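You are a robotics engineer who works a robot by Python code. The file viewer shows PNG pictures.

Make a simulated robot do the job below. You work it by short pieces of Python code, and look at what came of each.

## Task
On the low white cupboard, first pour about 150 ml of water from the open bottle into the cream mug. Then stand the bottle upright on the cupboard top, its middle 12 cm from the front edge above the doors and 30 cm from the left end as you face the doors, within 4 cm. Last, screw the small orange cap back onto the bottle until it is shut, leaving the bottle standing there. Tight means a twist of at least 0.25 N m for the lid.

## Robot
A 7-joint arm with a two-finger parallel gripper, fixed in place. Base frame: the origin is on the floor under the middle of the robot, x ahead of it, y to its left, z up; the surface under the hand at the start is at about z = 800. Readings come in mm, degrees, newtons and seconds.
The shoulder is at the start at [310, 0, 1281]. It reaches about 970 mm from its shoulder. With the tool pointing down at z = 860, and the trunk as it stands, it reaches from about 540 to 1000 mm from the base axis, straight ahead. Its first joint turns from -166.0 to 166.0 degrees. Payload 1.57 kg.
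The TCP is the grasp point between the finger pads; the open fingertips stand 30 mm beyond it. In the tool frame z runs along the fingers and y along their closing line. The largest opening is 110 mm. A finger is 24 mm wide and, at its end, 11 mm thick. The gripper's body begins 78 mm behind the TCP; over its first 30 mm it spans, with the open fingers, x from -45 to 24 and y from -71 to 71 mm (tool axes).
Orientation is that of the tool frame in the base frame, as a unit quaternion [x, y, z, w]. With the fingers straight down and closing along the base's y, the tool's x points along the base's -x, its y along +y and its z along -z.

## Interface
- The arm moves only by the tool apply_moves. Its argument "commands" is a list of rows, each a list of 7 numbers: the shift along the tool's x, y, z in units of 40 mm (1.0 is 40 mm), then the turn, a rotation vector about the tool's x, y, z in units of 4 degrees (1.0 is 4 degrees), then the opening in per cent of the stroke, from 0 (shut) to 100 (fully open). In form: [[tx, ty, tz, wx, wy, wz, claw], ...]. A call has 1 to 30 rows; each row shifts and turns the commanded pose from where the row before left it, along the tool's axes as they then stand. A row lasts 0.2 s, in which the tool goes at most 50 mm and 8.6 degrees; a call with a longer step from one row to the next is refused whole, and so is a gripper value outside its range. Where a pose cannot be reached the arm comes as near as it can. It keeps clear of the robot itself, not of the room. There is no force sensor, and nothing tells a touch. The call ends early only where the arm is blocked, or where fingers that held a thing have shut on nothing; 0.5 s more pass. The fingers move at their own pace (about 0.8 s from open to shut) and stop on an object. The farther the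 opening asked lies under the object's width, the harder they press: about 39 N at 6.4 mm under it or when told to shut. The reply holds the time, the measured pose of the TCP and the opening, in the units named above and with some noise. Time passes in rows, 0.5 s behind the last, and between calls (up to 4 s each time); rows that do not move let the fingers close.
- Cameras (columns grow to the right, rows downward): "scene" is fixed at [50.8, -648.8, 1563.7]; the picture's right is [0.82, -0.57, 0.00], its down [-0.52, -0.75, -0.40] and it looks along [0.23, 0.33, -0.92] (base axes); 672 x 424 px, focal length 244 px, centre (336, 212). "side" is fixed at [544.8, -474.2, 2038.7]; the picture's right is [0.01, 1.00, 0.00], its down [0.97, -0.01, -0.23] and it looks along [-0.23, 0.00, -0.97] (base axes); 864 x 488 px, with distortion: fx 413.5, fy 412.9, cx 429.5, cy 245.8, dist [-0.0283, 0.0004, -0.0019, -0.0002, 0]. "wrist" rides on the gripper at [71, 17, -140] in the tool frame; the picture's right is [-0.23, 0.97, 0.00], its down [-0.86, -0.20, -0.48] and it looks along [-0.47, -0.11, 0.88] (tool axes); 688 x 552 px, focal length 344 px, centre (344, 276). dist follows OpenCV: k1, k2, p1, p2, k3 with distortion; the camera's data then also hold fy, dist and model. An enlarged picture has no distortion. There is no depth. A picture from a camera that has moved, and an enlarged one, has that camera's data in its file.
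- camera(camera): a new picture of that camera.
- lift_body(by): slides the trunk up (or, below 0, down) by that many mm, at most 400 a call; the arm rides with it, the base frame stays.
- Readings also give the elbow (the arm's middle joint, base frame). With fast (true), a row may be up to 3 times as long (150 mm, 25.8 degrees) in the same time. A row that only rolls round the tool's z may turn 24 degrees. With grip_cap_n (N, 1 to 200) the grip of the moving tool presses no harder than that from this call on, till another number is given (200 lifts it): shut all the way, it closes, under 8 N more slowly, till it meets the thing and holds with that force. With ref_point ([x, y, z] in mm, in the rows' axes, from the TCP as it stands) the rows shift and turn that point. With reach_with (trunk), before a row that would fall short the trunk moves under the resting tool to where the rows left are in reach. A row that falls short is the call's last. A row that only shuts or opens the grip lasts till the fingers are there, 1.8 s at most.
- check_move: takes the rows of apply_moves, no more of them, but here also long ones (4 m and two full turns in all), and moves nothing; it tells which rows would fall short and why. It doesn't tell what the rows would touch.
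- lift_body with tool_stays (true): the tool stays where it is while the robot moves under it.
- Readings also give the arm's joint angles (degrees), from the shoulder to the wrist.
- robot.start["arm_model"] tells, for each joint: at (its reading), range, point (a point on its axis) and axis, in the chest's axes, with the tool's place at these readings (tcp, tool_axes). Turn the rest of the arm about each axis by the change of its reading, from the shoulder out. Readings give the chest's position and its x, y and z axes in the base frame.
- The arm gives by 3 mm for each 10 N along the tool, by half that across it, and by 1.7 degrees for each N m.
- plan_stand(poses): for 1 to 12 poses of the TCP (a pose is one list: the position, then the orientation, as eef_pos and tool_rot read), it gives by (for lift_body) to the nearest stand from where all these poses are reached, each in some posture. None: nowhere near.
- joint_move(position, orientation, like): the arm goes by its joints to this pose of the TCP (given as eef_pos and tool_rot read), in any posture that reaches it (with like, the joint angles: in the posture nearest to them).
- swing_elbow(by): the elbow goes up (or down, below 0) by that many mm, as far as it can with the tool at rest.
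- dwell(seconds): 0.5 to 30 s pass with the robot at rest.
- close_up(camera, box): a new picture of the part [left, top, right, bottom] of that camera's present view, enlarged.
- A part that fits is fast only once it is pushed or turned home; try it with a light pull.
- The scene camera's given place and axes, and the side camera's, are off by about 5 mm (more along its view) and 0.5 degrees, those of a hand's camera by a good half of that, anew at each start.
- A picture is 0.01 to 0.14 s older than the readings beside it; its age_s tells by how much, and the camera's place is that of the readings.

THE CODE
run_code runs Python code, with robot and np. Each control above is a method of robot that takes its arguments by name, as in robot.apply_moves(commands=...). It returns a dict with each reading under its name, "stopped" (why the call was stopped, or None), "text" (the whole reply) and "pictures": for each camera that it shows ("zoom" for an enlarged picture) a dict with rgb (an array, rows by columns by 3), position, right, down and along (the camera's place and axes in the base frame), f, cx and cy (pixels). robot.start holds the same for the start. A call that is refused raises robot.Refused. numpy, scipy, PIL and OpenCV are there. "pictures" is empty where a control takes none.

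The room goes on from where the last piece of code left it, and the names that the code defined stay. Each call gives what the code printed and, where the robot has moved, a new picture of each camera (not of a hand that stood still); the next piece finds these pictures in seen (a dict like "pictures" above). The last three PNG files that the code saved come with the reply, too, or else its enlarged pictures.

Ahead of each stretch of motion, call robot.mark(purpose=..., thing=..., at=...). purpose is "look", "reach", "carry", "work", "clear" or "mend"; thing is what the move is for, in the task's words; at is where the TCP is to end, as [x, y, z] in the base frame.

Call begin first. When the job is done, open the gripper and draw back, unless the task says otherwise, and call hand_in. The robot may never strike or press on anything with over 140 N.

Request:
begin()

```text
The code runs in /workdir/runs/start0.
time_s: 0.0
eef_pos: [401.4, -329.8, 1197.8]
tool_rot: [0.0, 1.0, -0.001, 0.0]
opening: 110.3
joint angles: [12.4, 105.3, 69.4, 129.4, 65.1, 95.4, 34.2]
elbow: [658.6, -112.1, 1396.4]
trunk travel left (down, up): [-456.0, 154.0]
chest position: [310.0, -0.7, 1279.1]
chest axes: [[1.0, 0.0, -0.0005], [0.0, 1.0, 0.0004], [0.0005, -0.0004, 1.0]]
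at 0 s; pictures: scene, wrist, side
```

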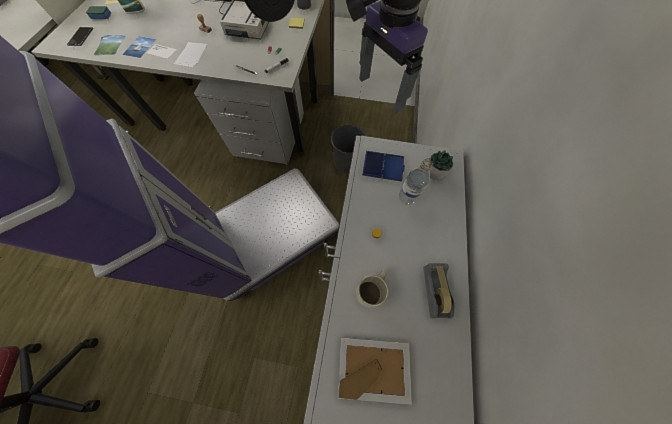

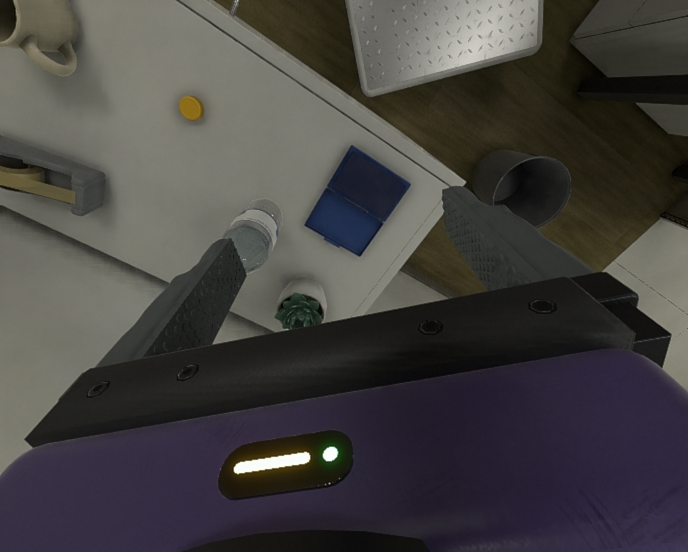

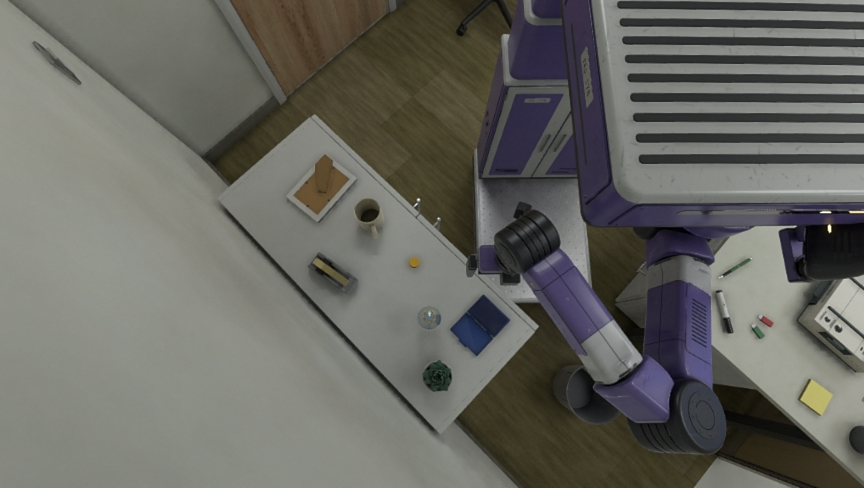

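```python
import json
print({k:(v if k not in('pictures',) else None) for k,v in robot.start.items()})
for k,p in robot.start['pictures'].items():
    print(k,{a:b for a,b in p.items() if a!='rgb'})
r1=robot.close_up(camera='scene',box=[350,135,480,245])
r2=robot.close_up(camera='side',box=[390,240,530,410])
r3=robot.close_up(camera='wrist',box=[160,80,360,330])
for r in (r1,r2,r3):
    p=r['pictures']['zoom']; print(p['rgb'].shape,{a:b for a,b in p.items() if a!='rgb'})
```

```text
{'stopped': None, 'text': 'time_s: 0.0\neef_pos: [401.4, -329.8, 1197.8]\ntool_rot: [0.0, 1.0, -0.001, 0.0]\nopening: 110.3\njoint angles: [12.4, 105.3, 69.4, 129.4, 65.1, 95.4, 34.2]\nelbow: [658.6, -112.1, 1396.4]\ntrunk travel left (down, up): [-456.0, 154.0]\nchest position: [310.0, -0.7, 1279.1]\nchest axes: [[1.0, 0.0, -0.0005], [0.0, 1.0, 0.0004], [0.0005, -0.0004, 1.0]]', 'time_s': 0.0, 'eef_pos': [401.4, -329.8, 1197.8], 'tool_rot': [0.0, 1.0, -0.001, 0.0], 'opening': 110.3, 'joint angles': [12.4, 105.3, 69.4, 129.4, 65.1, 95.4, 34.2], 'elbow': [658.6, -112.1, 1396.4], 'trunk travel left (down, up)': [-456.0, 154.0], 'chest position': [310.0, -0.7, 1279.1], 'chest axes': [[1.0, 0.0, -0.0005], [0.0, 1.0, 0.0004], [0.0005, -0.0004, 1.0]], 'pictures': None, 'arm_model': {'at': [12.43, 105.33, 69.43, 129.39, 65.09, 95.39, 34.19], 'range': [[-164.0, 164.0], [-84.0, 124.0], [-147.0, 147.0], [2.0, 147.0], [-164.0, 164.0], [-115.0, 115.0], [-172.0, 172.0]], 'point': [[-0.7, 0.5, 100.9], [-0.7, 0.5, 0.9], [107.1, -23.3, 31.3], [347.5, -112.7, 114.9], [279.0, -201.0, 141.1], [89.5, -329.7, 162.7], [89.5, -329.7, 92.7]], 'axis': [[0.0005, -0.0004, -1.0], [-0.2153, -0.9765, 0.0002], [0.9417, -0.2075, 0.2649], [0.1666, -0.3967, -0.9027], [-0.8236, -0.5594, 0.0939], [0.5619, -0.8272, 0.0005], [0.0004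, -0.0004, -1.0]], 'slides': [False, False, False, False, False, False, False], 'tcp': [89.6, -329.8, -80.3], 'tool_axes': [[-1.0, 0.0, -0.0004], [0.0, 1.0, -0.0004], [0.0004, -0.0004, -1.0]]}}
scene {'position': array([  50.8, -648.8, 1563.7]), 'right': array([ 0.8201, -0.5722,  0.    ]), 'down': array([-0.5243, -0.7515, -0.4004]), 'along': array([ 0.2291,  0.3283, -0.9164]), 'f': 243.5, 'cx': 336.0, 'cy': 212.0, 'age_s': 0.068}
wrist {'position': array([ 328.6, -314.1, 1337.5]), 'right': array([ 2.257e-01,  9.741e-01, -4.000e-04]), 'down': array([ 0.8557, -0.1981,  0.4781]), 'along': array([ 0.4657, -0.1083, -0.8783]), 'f': 343.5, 'cx': 344.0, 'cy': 276.0, 'age_s': 0.033}
side {'position': array([ 544.8, -474.2, 2038.7]), 'right': array([0.0098, 1.    , 0.    ]), 'down': array([ 0.9733, -0.0095, -0.2294]), 'along': array([-0.2294,  0.0022, -0.9733]), 'f': 413.5, 'cx': 429.5, 'cy': 245.8, 'fy': 412.9, 'dist': array([-0.0283,  0.0004, -0.0019, -0.0002,  0.    ]), 'model': 'radial', 'age_s': 0.079}
(424, 672, 3) {'position': array([  50.8, -648.8, 1563.7]), 'right': array([ 0.8201, -0.5722,  0.    ]), 'down': array([-0.5243, -0.7515, -0.4004]), 'along': array([ 0.2291,  0.3283, -0.9164]), 'f': 938.4, 'cx': 31.5, 'cy': 296.8, 'age_s': 0.068}
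(486, 864, 3) {'position': array([ 544.8, -474.2, 2038.7]), 'right': array([0.0098, 1.    , 0.    ]), 'down': array([ 0.9733, -0.0095, -0.2294]), 'along': array([-0.2294,  0.0022, -0.9733]), 'f': 1171.2, 'cx': 344.7, 'cy': 16.3, 'age_s': 0.079}
(552, 688, 3) {'position': array([ 328.6, -314.1, 1337.5]), 'right': array([ 2.257e-01,  9.741e-01, -4.000e-04]), 'down': array([ 0.8557, -0.1981,  0.4781]), 'along': array([ 0.4657, -0.1083, -0.8783]), 'f': 758.4, 'cx': 529.5, 'cy': 432.8, 'age_s': 0.033}
at 0 s; pictures: 002_zoom.png, 003_zoom.png, 004_zoom.png
```

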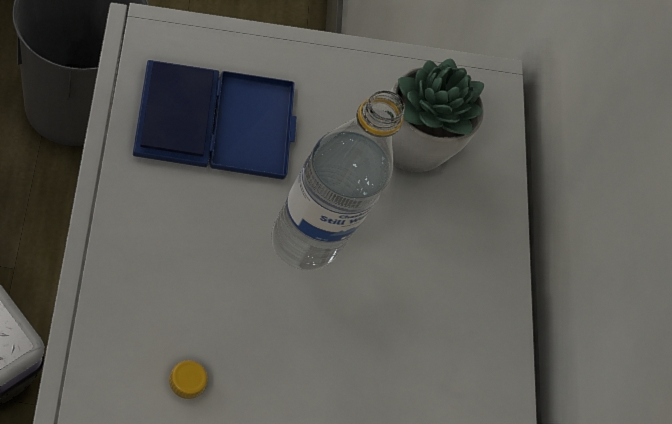

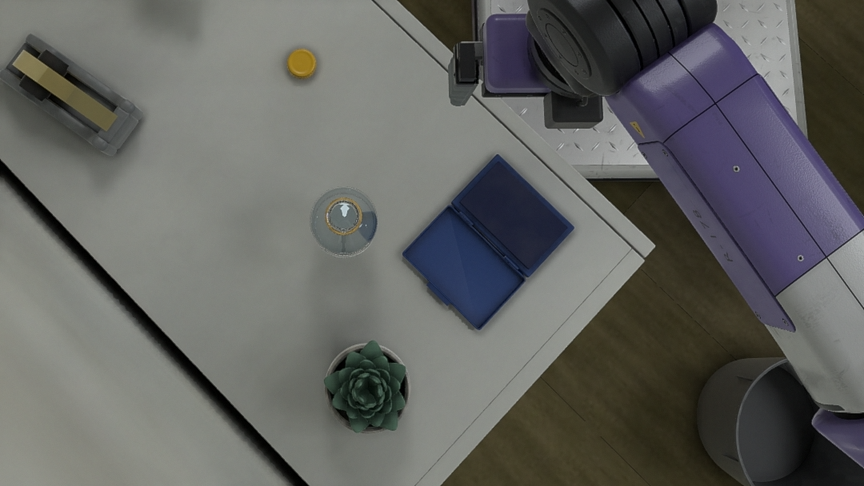

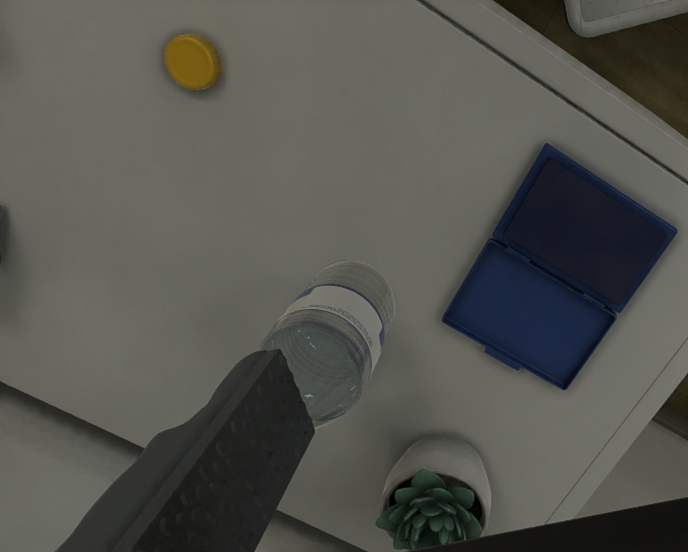

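```python
import cv2
from PIL import Image
from scipy.spatial.transform import Rotation as Rot
from scipy.optimize import least_squares
def ray(p,u,v):
    if 'dist' in p and p.get('dist') is not None:
        K=np.array([[p['f'],0,p['cx']],[0,p.get('fy',p['f']),p['cy']],[0,0,1.]])
        x,y=cv2.undistortPoints(np.array([[[u,v]]],float),K,np.array(p['dist'],float))[0,0]
    else:
        x,y=(u-p['cx'])/p['f'],(v-p['cy'])/p['f']
    d=x*np.array(p['right'])+y*np.array(p['down'])+np.array(p['along'])
    return np.array(p['position'],float),d/np.linalg.norm(d)
def onz(p,u,v,z):
    o,d=ray(p,u,v); return o+d*(z-o[2])/d[2]
def proj(p,X):
    X=np.atleast_2d(np.array(X,float))-p['position']
    x=X@p['right']/(X@p['along']); y=X@p['down']/(X@p['along'])
    if p.get('dist') is not None:
        k1,k2,p1,p2,k3=p['dist']; r2=x*x+y*y; f=1+k1*r2+k2*r2*r2+k3*r2**3
        x,y=x*f+2*p1*x*y+p2*(r2+2*x*x), y*f+p1*(r2+2*y*y)+2*p2*x*y
    return np.stack([p['cx']+p['f']*x,p['cy']+p.get('fy',p['f'])*y],1)
def tri(obs):
    A=np.zeros((3,3));b=np.zeros(3);rs=[]
    for p,u,v in obs:
        o,d=ray(p,u,v);M=np.eye(3)-np.outer(d,d);A+=M;b+=M@o;rs.append((o,M))
    X=np.linalg.solve(A,b)
    return X,[round(float(np.linalg.norm(M@(X-o))),1) for o,M in rs]
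def zoom(cam,box):
    return robot.close_up(camera=cam,box=box)['pictures']['zoom']
S0=robot.start['pictures']
Z1,Z2,Z3=[r['pictures']['zoom'] for r in (r1,r2,r3)]
Z4=zoom('scene',[385,155,447,215])
Z5=zoom('scene',[340,255,410,320])
Z6=zoom('side',[335,180,435,275])
print('cap',tri([(Z1,189,377),(Z2,302,62),(Z3,191,62)]))
```

```text
cap (array([ 304.42031579, -518.51772135,  821.02321635]), [2.3, 2.9, 2.7])
at 0 s; pictures: 005_zoom.png, 006_zoom.png, 007_zoom.png
```

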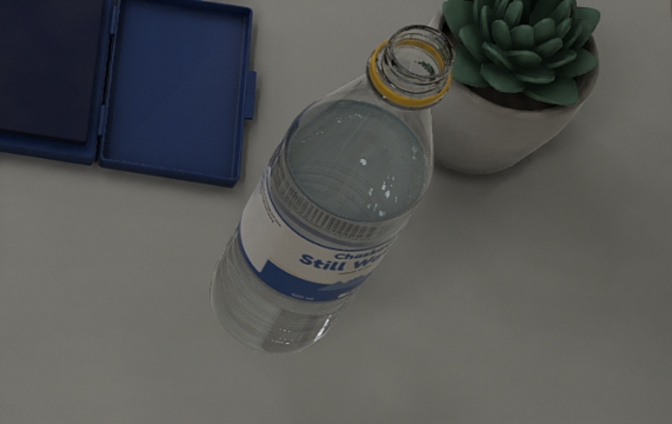

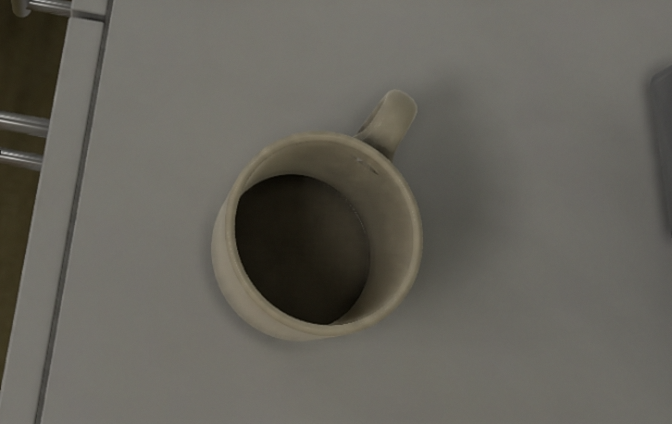

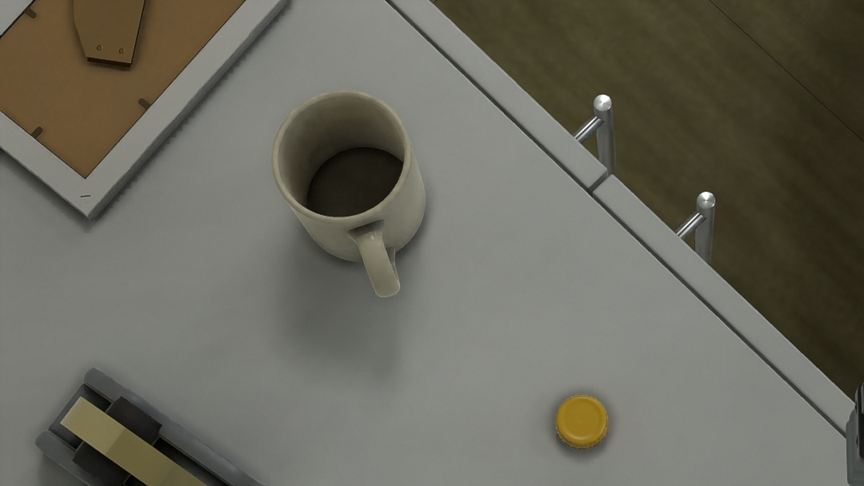

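```python
SZ={'scene':(672,424,243.5,336,212),'side':(864,488,413.5,429.5,245.8),'wrist':(688,552,343.5,344,276)}
def mosaic(cam,box,k=6):
    W,H,f,cx,cy=SZ[cam]
    l,t,r,b=box; w,h=W/k,H/k
    out=np.zeros((int((b-t)*k),int((r-l)*k),3),np.float32); wt=np.zeros(out.shape[:2],np.float32)
    F=f*k; CX=(cx-l)*k; CY=(cy-t)*k
    nx=max(1,int(np.ceil((r-l-w)/(w*0.9)))+1); ny=max(1,int(np.ceil((b-t-h)/(h*0.9)))+1)
    xs=np.linspace(l,r-w,nx) if nx>1 else [(l+r-w)/2]; ys=np.linspace(t,b-h,ny) if ny>1 else [(t+b-h)/2]
    for x in xs:
        for y in ys:
            x=min(max(x,0),W-w); y=min(max(y,0),H-h)
            p=zoom(cam,[float(x),float(y),float(x+w),float(y+h)])
            s=F/p['f']
            # continuous pixel coordinates: index + 0.5
            M=np.array([[s,0,CX-0.5-s*(p['cx']-0.5)],[0,s,CY-0.5-s*(p['cy']-0.5)]])
            out+=cv2.warpAffine(p['rgb'].astype(np.float32),M,out.shape[1::-1])
            wt+=cv2.warpAffine(np.ones(p['rgb'].shape[:2],np.float32),M,out.shape[1::-1])
    q={a:p[a] for a in('position','right','down','along')}
    q.update(f=F,cx=CX,cy=CY,rgb=(out/np.maximum(wt,1e-3)[...,None]).clip(0,255).astype(np.uint8))
    return q
def crop(p,box,s=1,gain=1.0):
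    l,t,r,b=[int(round(x)) for x in box]
    im=Image.fromarray(p['rgb']).crop((l,t,r,b)).resize((int((r-l)*s),int((b-t)*s)),Image.BICUBIC)
    q={a:p[a] for a in('position','right','down','along')}
    q.update(f=p['f']*s,cx=(p['cx']-l)*s,cy=(p['cy']-t)*s,rgb=(np.array(im)*gain).clip(0,255).astype(np.uint8))
    return q
def save(p,name):
    Image.fromarray(p['rgb'] if isinstance(p,dict) else p).save(name)
Msc=mosaic('scene',[290,0,490,424])
Msd=mosaic('side',[205,100,565,445])
Mw=mosaic('wrist',[0,0,560,350])
save(crop(Msc,[0,700,1200,1900],1,1.5),'a.png');save(crop(Msd,[0,0,2160,2070],0.5,1.4),'b.png');save(crop(Mw,[0,0,3360,2100],0.4,1.6),'c.png')
```

```text
at 0 s; pictures: a.png, b.png, c.png
```

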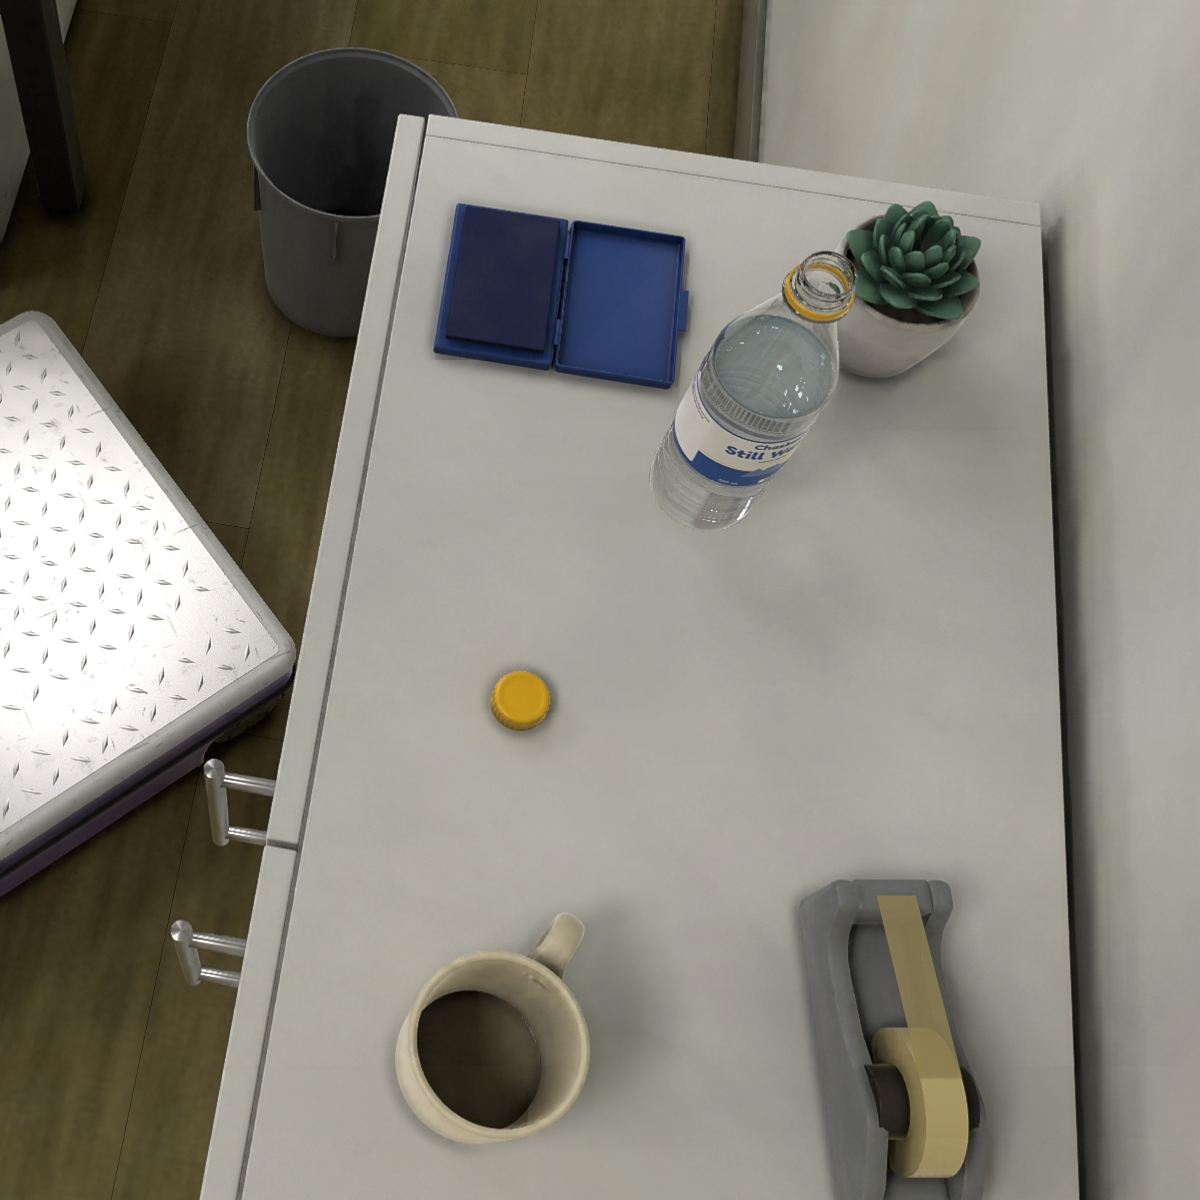

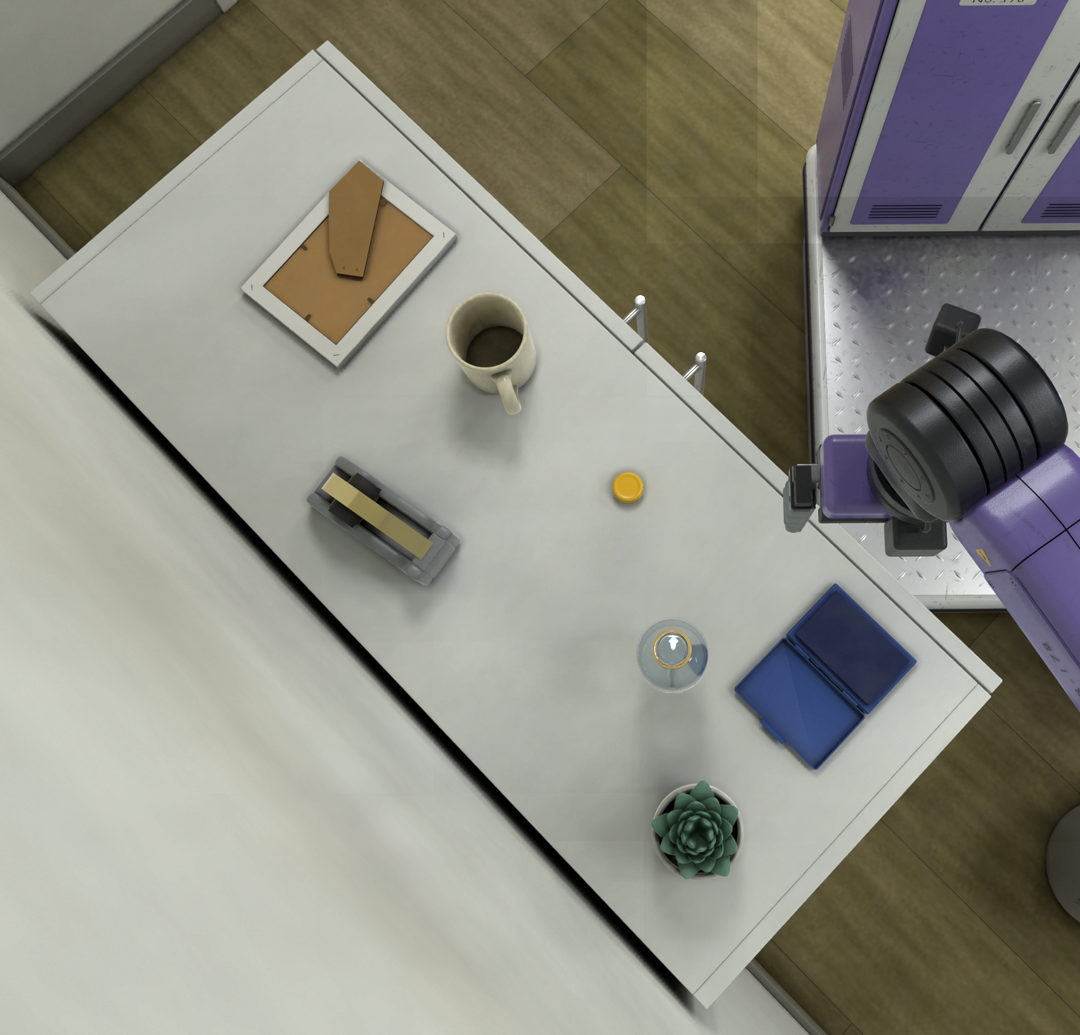

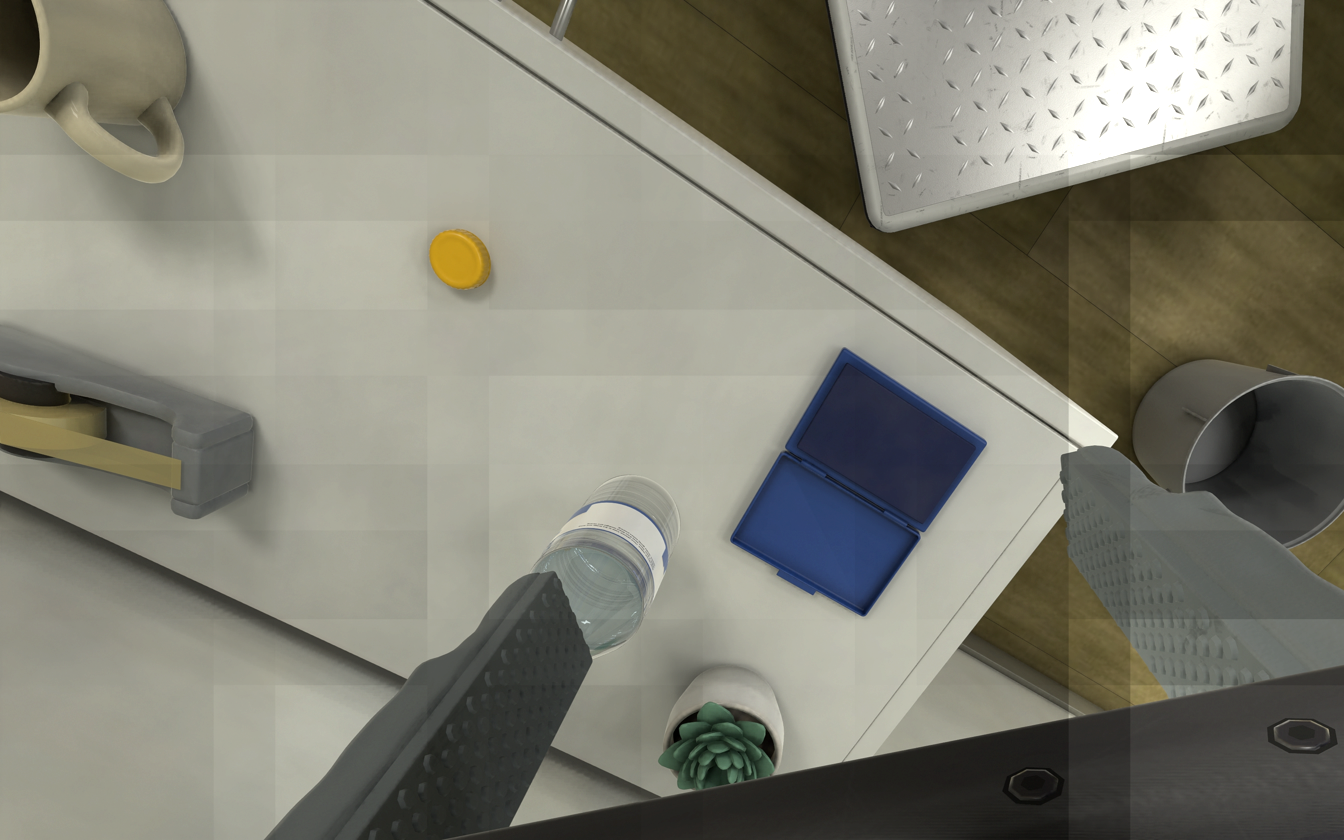

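```python
A=crop(Msc,[0,700,1200,1900],1,1.5);B=crop(Msd,[0,0,2160,2070],0.5,1.4);C=crop(Mw,[0,0,3360,2100],0.4,1.6)
A2=crop(Msc,[300,0,900,700],1.5,2.0);A3=crop(Msc,[0,1850,1200,2544],1,1.5)
B2=crop(Msd,[1500,580,2160,1180],1.5,1.8)
save(A2,'a.png');save(A3,'b.png');save(B2,'c.png')
```

```text
at 0 s; pictures: a.png, b.png, c.png
```

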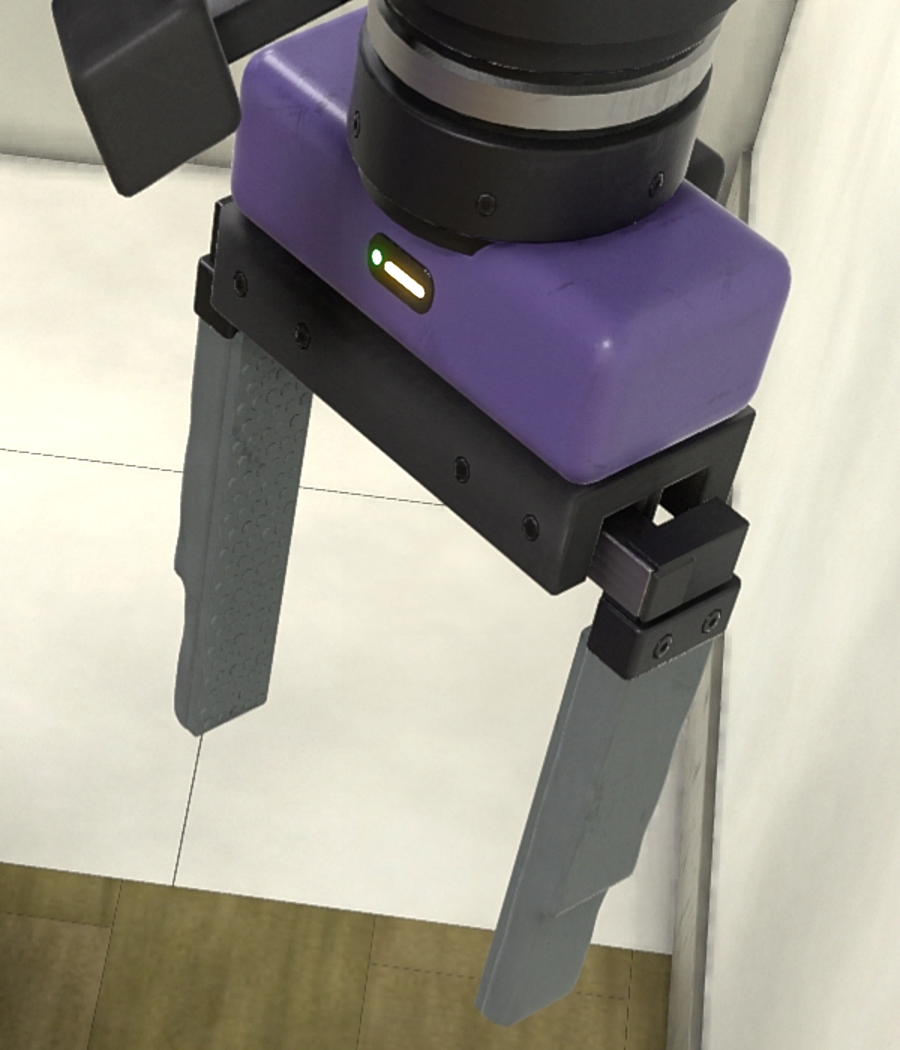

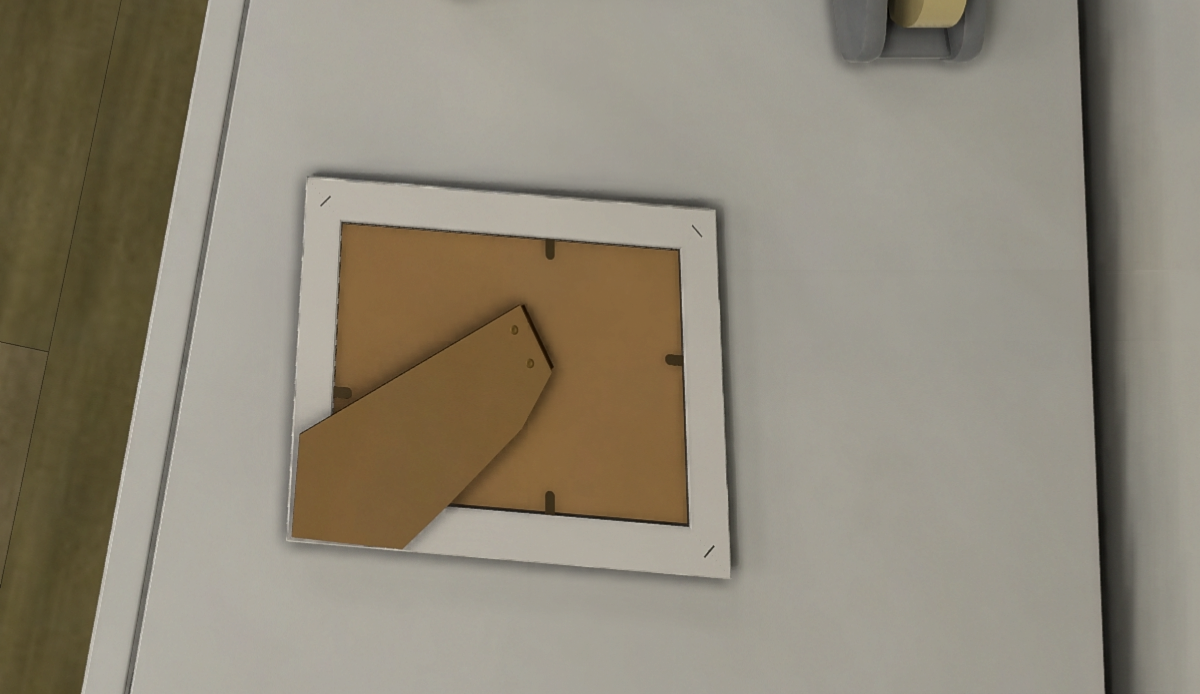

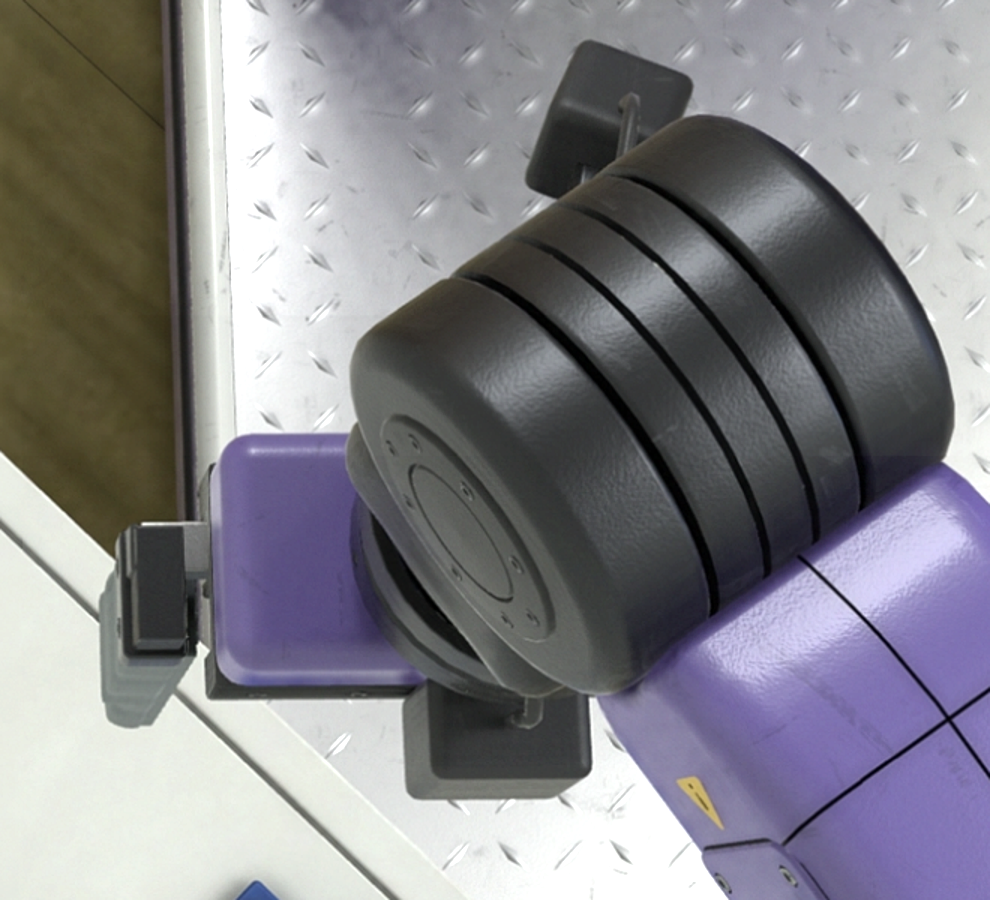

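```python
Mw2=mosaic('wrist',[60,170,600,480])
def pose(r): return np.array(r['eef_pos'],float),Rot.from_quat(r['tool_rot']).as_matrix()
T0=pose(robot.start)
def conv(src,dst,u,v): return ((u-src['cx'])/src['f']*dst['f']+dst['cx'],(v-src['cy'])/src['f']*dst['f']+dst['cy'])
W0=S0['wrist']
raw=[
('doorFL',[(A,Msc,398,114),(B,Msd,1002,680),(C,Mw,1118,436)]),
('topFL',[(A,Msc,429,115),(B,Msd,990,696)]),
('seamF',[(A,Msc,427,135),(B,Msd,978,684)]),
('seamB',[(A,Msc,1040,226),(B,Msd,693,994)]),
('h1',[(A,Msc,214,768),(B,Msd,701,357)]),
('h2',[(A,Msc,181,931),(B,Msd,640,300)]),
('cap',[(A,Msc,522,697),(B,Msd,628,486),(C,Mw,457,259)]),
('st1',[(A3,Msc,325,201),(B,Msd,444,236)]),
('st2',[(A3,Msc,697,231),(B,Msd,336,355)]),
('st3',[(A3,Msc,709,551),(B,Msd,252,287)]),
('tp1',[(A,Msc,878,896),(B,Msd,433,544),(C,Mw,181,460)]),
('tp2',[(A,Msc,916,896),(B,Msd,422,559),(C,Mw,181,489)]),
('ink1',[(A,Msc,457,204),(B,Msd,916,661),(C,Mw,987,442)]),
('ink2',[(A,Msc,434,347),(B,Msd,836,584),(C,Mw,844,349)]),
('ink3',[(A,Msc,685,237),(B,Msd,816,769),(C,Mw,865,616)]),
('ink4',[(A,Msc,673,383),(B,Msd,735,689),(C,Mw,730,540)]),
('T_s1',[(A2,Msc,240,284),(W0,Mw2,542,307)]),
('T_s2',[(A2,Msc,302,336),(W0,Mw2,430,327)]),
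('T_s3',[(A2,Msc,461,469),(W0,Mw2,188,373)]),
('T_s4',[(A2,Msc,531,528),(W0,Mw2,98,389)]),
('T_led',[(A2,Msc,376,257),(W0,Mw2,330.5,454)]),
('T_f1',[(A2,Msc,203,734),(C,Mw,1062,457)]),
('T_f2',[(A2,Msc,266,703),(C,Mw,1069,555)]),
]
from PIL import ImageDraw
def montage(items,name,half=24,s=4,cols=7,gain=1.8):
    n=len(items);rows=(n+cols-1)//cols;w=2*half*s
    im=Image.new('RGB',(cols*w,rows*w));d=ImageDraw.Draw(im)
    for i,(lab,p,u,v) in enumerate(items):
        l,t=int(round(u))-half,int(round(v))-half
        c=crop(p,[l,t,l+2*half,t+2*half],s,gain);x0,y0=(i%cols)*w,(i//cols)*w
        im.paste(Image.fromarray(c['rgb']),(x0,y0));x,y=x0+(u-l)*s,y0+(v-t)*s
        for a,b in((1,0),(-1,0),(0,1),(0,-1)): d.line([x+3*a,y+3*b,x+10*a,y+10*b],fill=(255,0,0))
        d.text((x0+2,y0+2),f'{i} {lab}',fill=(0,255,0));d.rectangle([x0,y0,x0+w,y0+w],outline=(0,0,0))
    im.save(name)
items=[(n,dst,*conv(src,dst,u,v)) for n,l in raw for src,dst,u,v in l]
montage(items[:28],'a.png');montage(items[28:],'b.png')
```

```text
at 0 s; pictures: a.png, b.png
```

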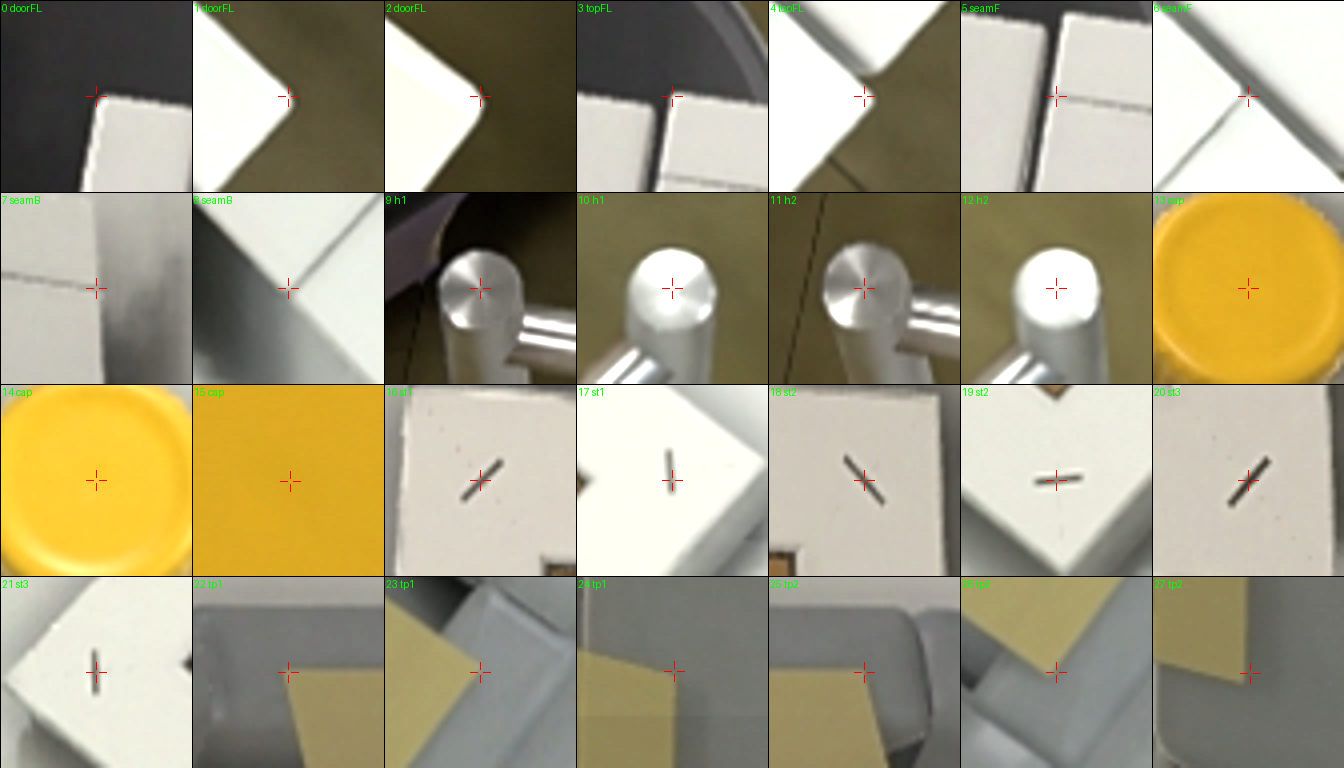

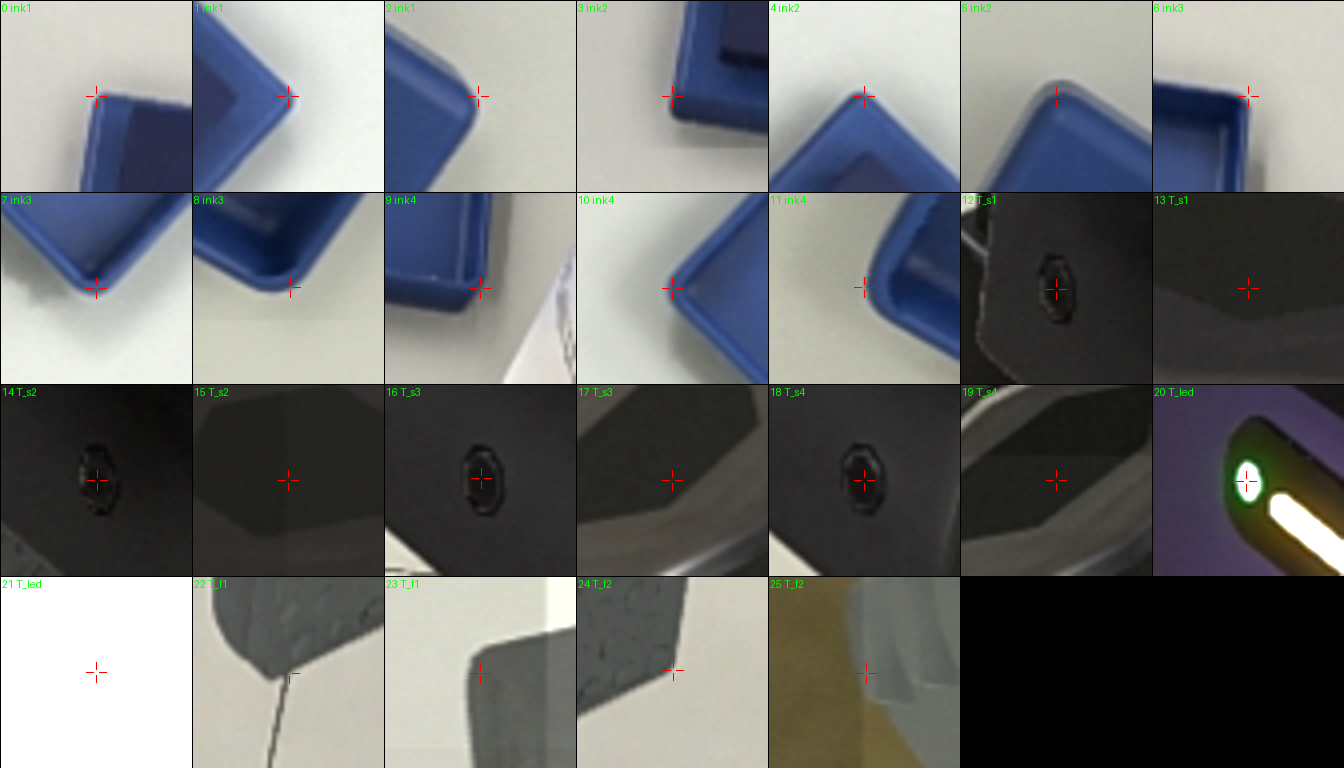

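```python
def camR(p):
    M=np.stack([p['right'],p['down'],p['along']],1);U,_,V=np.linalg.svd(M);return U@V
NOM={k:(np.array(S0[k]['position'],float),camR(S0[k])) for k in('scene','side')}
Rt0=Rot.from_matrix(np.array(robot.start['chest axes']).T@np.array(robot.start['arm_model']['tool_axes']).T).as_matrix()
NOM['wrist']=(T0[1].T@(W0['position']-T0[0]),T0[1].T@camR(W0))
print(NOM['wrist'])
OBS=[]  # (name, cam, toolpose, x, y, sigma(normalised))
def addobs(name,cam,T,p,u,v,sig=None):
    s=sig if sig else {'scene':1.2/1461,'side':1.5/2481,'wrist':2.5/2061}[cam]
    OBS.append((name,cam,T,(u-p['cx'])/p['f'],(v-p['cy'])/p['f'],s))
for n,p,u,v in items:
    cam='scene' if p is Msc else 'side' if p is Msd else 'wrist'
    addobs(n,cam,T0,p,u,v,(8/2061 if cam=='wrist' and n.startswith('T_') else None))
addobs('T_f3','wrist',T0,C,555,572,8/2061);addobs('T_f4','wrist',T0,C,591,657,8/2061)
CAL={k:np.zeros(6) for k in NOM}
def campose(cam,T=None,cal=None):
    c=(cal or CAL)[cam];o,R=NOM[cam];o=o+R@c[:3];R=R@Rot.from_rotvec(np.radians(c[3:])).as_matrix()
    if cam=='wrist': o,R=T[0]+T[1]@o,T[1]@R
    return o,R
def fix(p,cam,T=None):
    o,R=campose(cam,T);q=dict(p);q.update(position=o,right=R[:,0],down=R[:,1],along=R[:,2]);return q
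PTS={}
EXTRA=[]
def BA(verbose=True):
    global CAL
    names=sorted({o[0] for o in OBS})
    for n in names:
        if n not in PTS:
            ob=[(fix({'f':1,'cx':0,'cy':0},c,T),x,y) for m,c,T,x,y,s in OBS if m==n]
            X=tri(ob)[0]
            T=[o[2] for o in OBS if o[0]==n][0]
            PTS[n]=T[1].T@(X-T[0]) if n.startswith('T_') else X
    def un(z): return {k:z[6*i:6*i+6] for i,k in enumerate(('scene','side','wrist'))},{n:z[18+3*i:21+3*i] for i,n in enumerate(names)}
    def res(z):
        cal,P=un(z);r=[];cache={}
        for n,c,T,x,y,s in OBS:
            key=(c,id(T))
            if key not in cache: cache[key]=campose(c,T,cal)
            o,R=cache[key];X=T[0]+T[1]@P[n] if n.startswith('T_') else P[n]
            q=R.T@(X-o);r+=[(q[0]/q[2]-x)/s,(q[1]/q[2]-y)/s]
        for k in cal: r+=list(cal[k]/(np.array([4,4,6,.35,.35,.35])*(0.6 if k=='wrist' else 1)))
        a,b,c,d=[P['T_s%d'%i] for i in(1,2,3,4)]
        r+=[v/0.1 for v in(a[1]+d[1],b[1]+c[1],a[0]-b[0],a[0]-c[0],a[0]-d[0],a[2]-b[2],a[2]-c[2],a[2]-d[2])]
        f1,f2,f3,f4=[P['T_f%d'%i] for i in(1,2,3,4)]
        r+=[v/0.6 for v in(f1[1]-55,f2[1]-55,f3[1]+55,f4[1]+55,f1[0]+f2[0],f3[0]+f4[0],f1[0]-f3[0],f1[2]-f3[2],f2[2]-f4[2])]+[(f[2]-29.5)/1.2 for f in(f1,f2,f3,f4)]
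        r+=[v/0.4 for v in(P['seamF'][2]-P['seamB'][2],P['seamF'][2]-P['topFL'][2],P['st1'][2]-P['st2'][2],P['st1'][2]-P['st3'][2],P['h1'][2]-P['h2'][2])]
        for e in EXTRA: r+=list(e(P))
        return np.array(r)
    z=np.concatenate([CAL[k] for k in('scene','side','wrist')]+[PTS[n] for n in names])
    s=least_squares(res,z,loss='soft_l1',f_scale=2)
    CAL,P=un(s.x);PTS.update(P)
    sd=np.sqrt(np.diag(np.linalg.pinv(s.jac.T@s.jac)));cs,ps=un(sd)
    np.set_printoptions(precision=2,suppress=True,linewidth=160)
    for k in CAL: print(k,CAL[k],cs[k])
    if verbose:
        for n in names: print(n,P[n],ps[n],[round(float(np.hypot(*s.fun[2*i:2*i+2])),1) for i,o in enumerate(OBS) if o[0]==n])
PTS['T_f3']=np.array([10,-55,30.]);PTS['T_f4']=np.array([-10,-55,30.])
BA()
```

```text
(array([  72.8       ,   15.42056888, -139.73112057]), array([[-0.22574187, -0.85567475, -0.46568372],
       [ 0.97418593, -0.1990351 , -0.10652133],
       [-0.00153979, -0.47770886,  0.87851686]]))
scene [ 1.51 -0.69 -1.21 -0.18  0.39 -0.25] [1.61 2.38 2.71 0.17 0.14 0.13]
side [-1.39  1.86  0.88 -0.14 -0.12 -0.21] [3.23 3.32 4.41 0.17 0.15 0.15]
wrist [ 3.97  5.56  3.56 -0.05  0.08  0.14] [0.34 0.64 1.   0.15 0.14 0.12]
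T_f1 [10.67 55.08 29.34] [0.48 0.48 0.75] [1.5, 1.7]
T_f2 [-10.66  55.05  29.67] [0.51 0.48 0.75] [0.2, 0.4]
T_f3 [ 10.88 -55.1   29.44] [0.53 0.51 0.79] [0.8]
T_f4 [-10.71 -55.08  29.67] [0.62 0.51 0.79] [0.4]
T_led [  24.27    6.45 -110.41] [0.8  0.24 0.94] [0.1, 0.0]
T_s1 [ 22.82  45.59 -86.51] [0.64 0.39 0.88] [0.4, 0.4]
T_s2 [ 22.84  24.94 -86.51] [0.64 0.26 0.88] [0.5, 0.3]
T_s3 [ 22.81 -24.94 -86.53] [0.64 0.26 0.88] [0.3, 0.5]
T_s4 [ 22.82 -45.59 -86.51] [0.64 0.39 0.88] [0.4, 0.1]
cap [ 310.84 -521.55  811.84] [1.28 1.38 2.9 ] [0.3, 0.5, 0.3]
doorFL [ 503.43 -154.29  796.48] [1.78 1.87 3.84] [0.7, 0.3, 0.3]
h1 [ 158.88 -445.37  755.47] [1.71 1.41 3.72] [0.2, 0.2]
h2 [  93.31 -511.16  755.44] [1.99 1.57 3.72] [0.2, 0.3]
ink1 [ 485.15 -239.47  806.39] [1.61 1.42 3.56] [0.2, 0.5, 0.2]
ink2 [ 409.35 -315.75  806.07] [1.32 1.15 3.32] [0.8, 0.7, 1.0]
ink3 [ 587.   -340.95  807.8 ] [1.99 1.23 3.42] [0.7, 0.5, 0.6]
ink4 [ 510.93 -417.58  807.75] [1.62 1.18 3.22] [0.1, 0.5, 0.4]
seamB [ 788.24 -460.32  797.69] [2.97 1.65 3.56] [0.4, 0.3]
seamF [ 507.6  -178.86  797.71] [1.75 1.74 3.55] [0.7, 0.6]
st1 [  40.73 -716.07  812.75] [2.32 2.31 3.61] [0.5, 0.8]
st2 [ 171.83 -822.35  812.78] [1.96 2.81 3.61] [0.3, 0.5]
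st3 [  97.18 -914.6   812.77] [2.34 3.36 3.63] [0.2, 0.3]
topFL [ 518.91 -167.22  797.73] [1.79 1.78 3.56] [0.4, 0.3]
tp1 [ 374.25 -706.68  856.36] [1.4  2.15 2.68] [0.2, 0.4, 0.3]
tp2 [ 389.33 -716.91  856.44] [1.43 2.2  2.69] [0.4, 0.7, 0.4]
at 0 s; pictures: none, as the robot has not moved
```

```python
Fsc,Fsd,Fw=fix(Msc,'scene'),fix(Msd,'side'),fix(Mw,'wrist',T0)
Bs=crop(Fsc,[630,930,880,1250],4,1.7);Bd=crop(Fsd,[1250,1215,1440,1405],5,1.5);Bw=crop(Fw,[1300,1150,1750,1700],2,1.7)
save(Bs,'a.png');save(Bd,'b.png');save(Bw,'c.png')
```

```text
at 0 s; pictures: a.png, b.png, c.png
```

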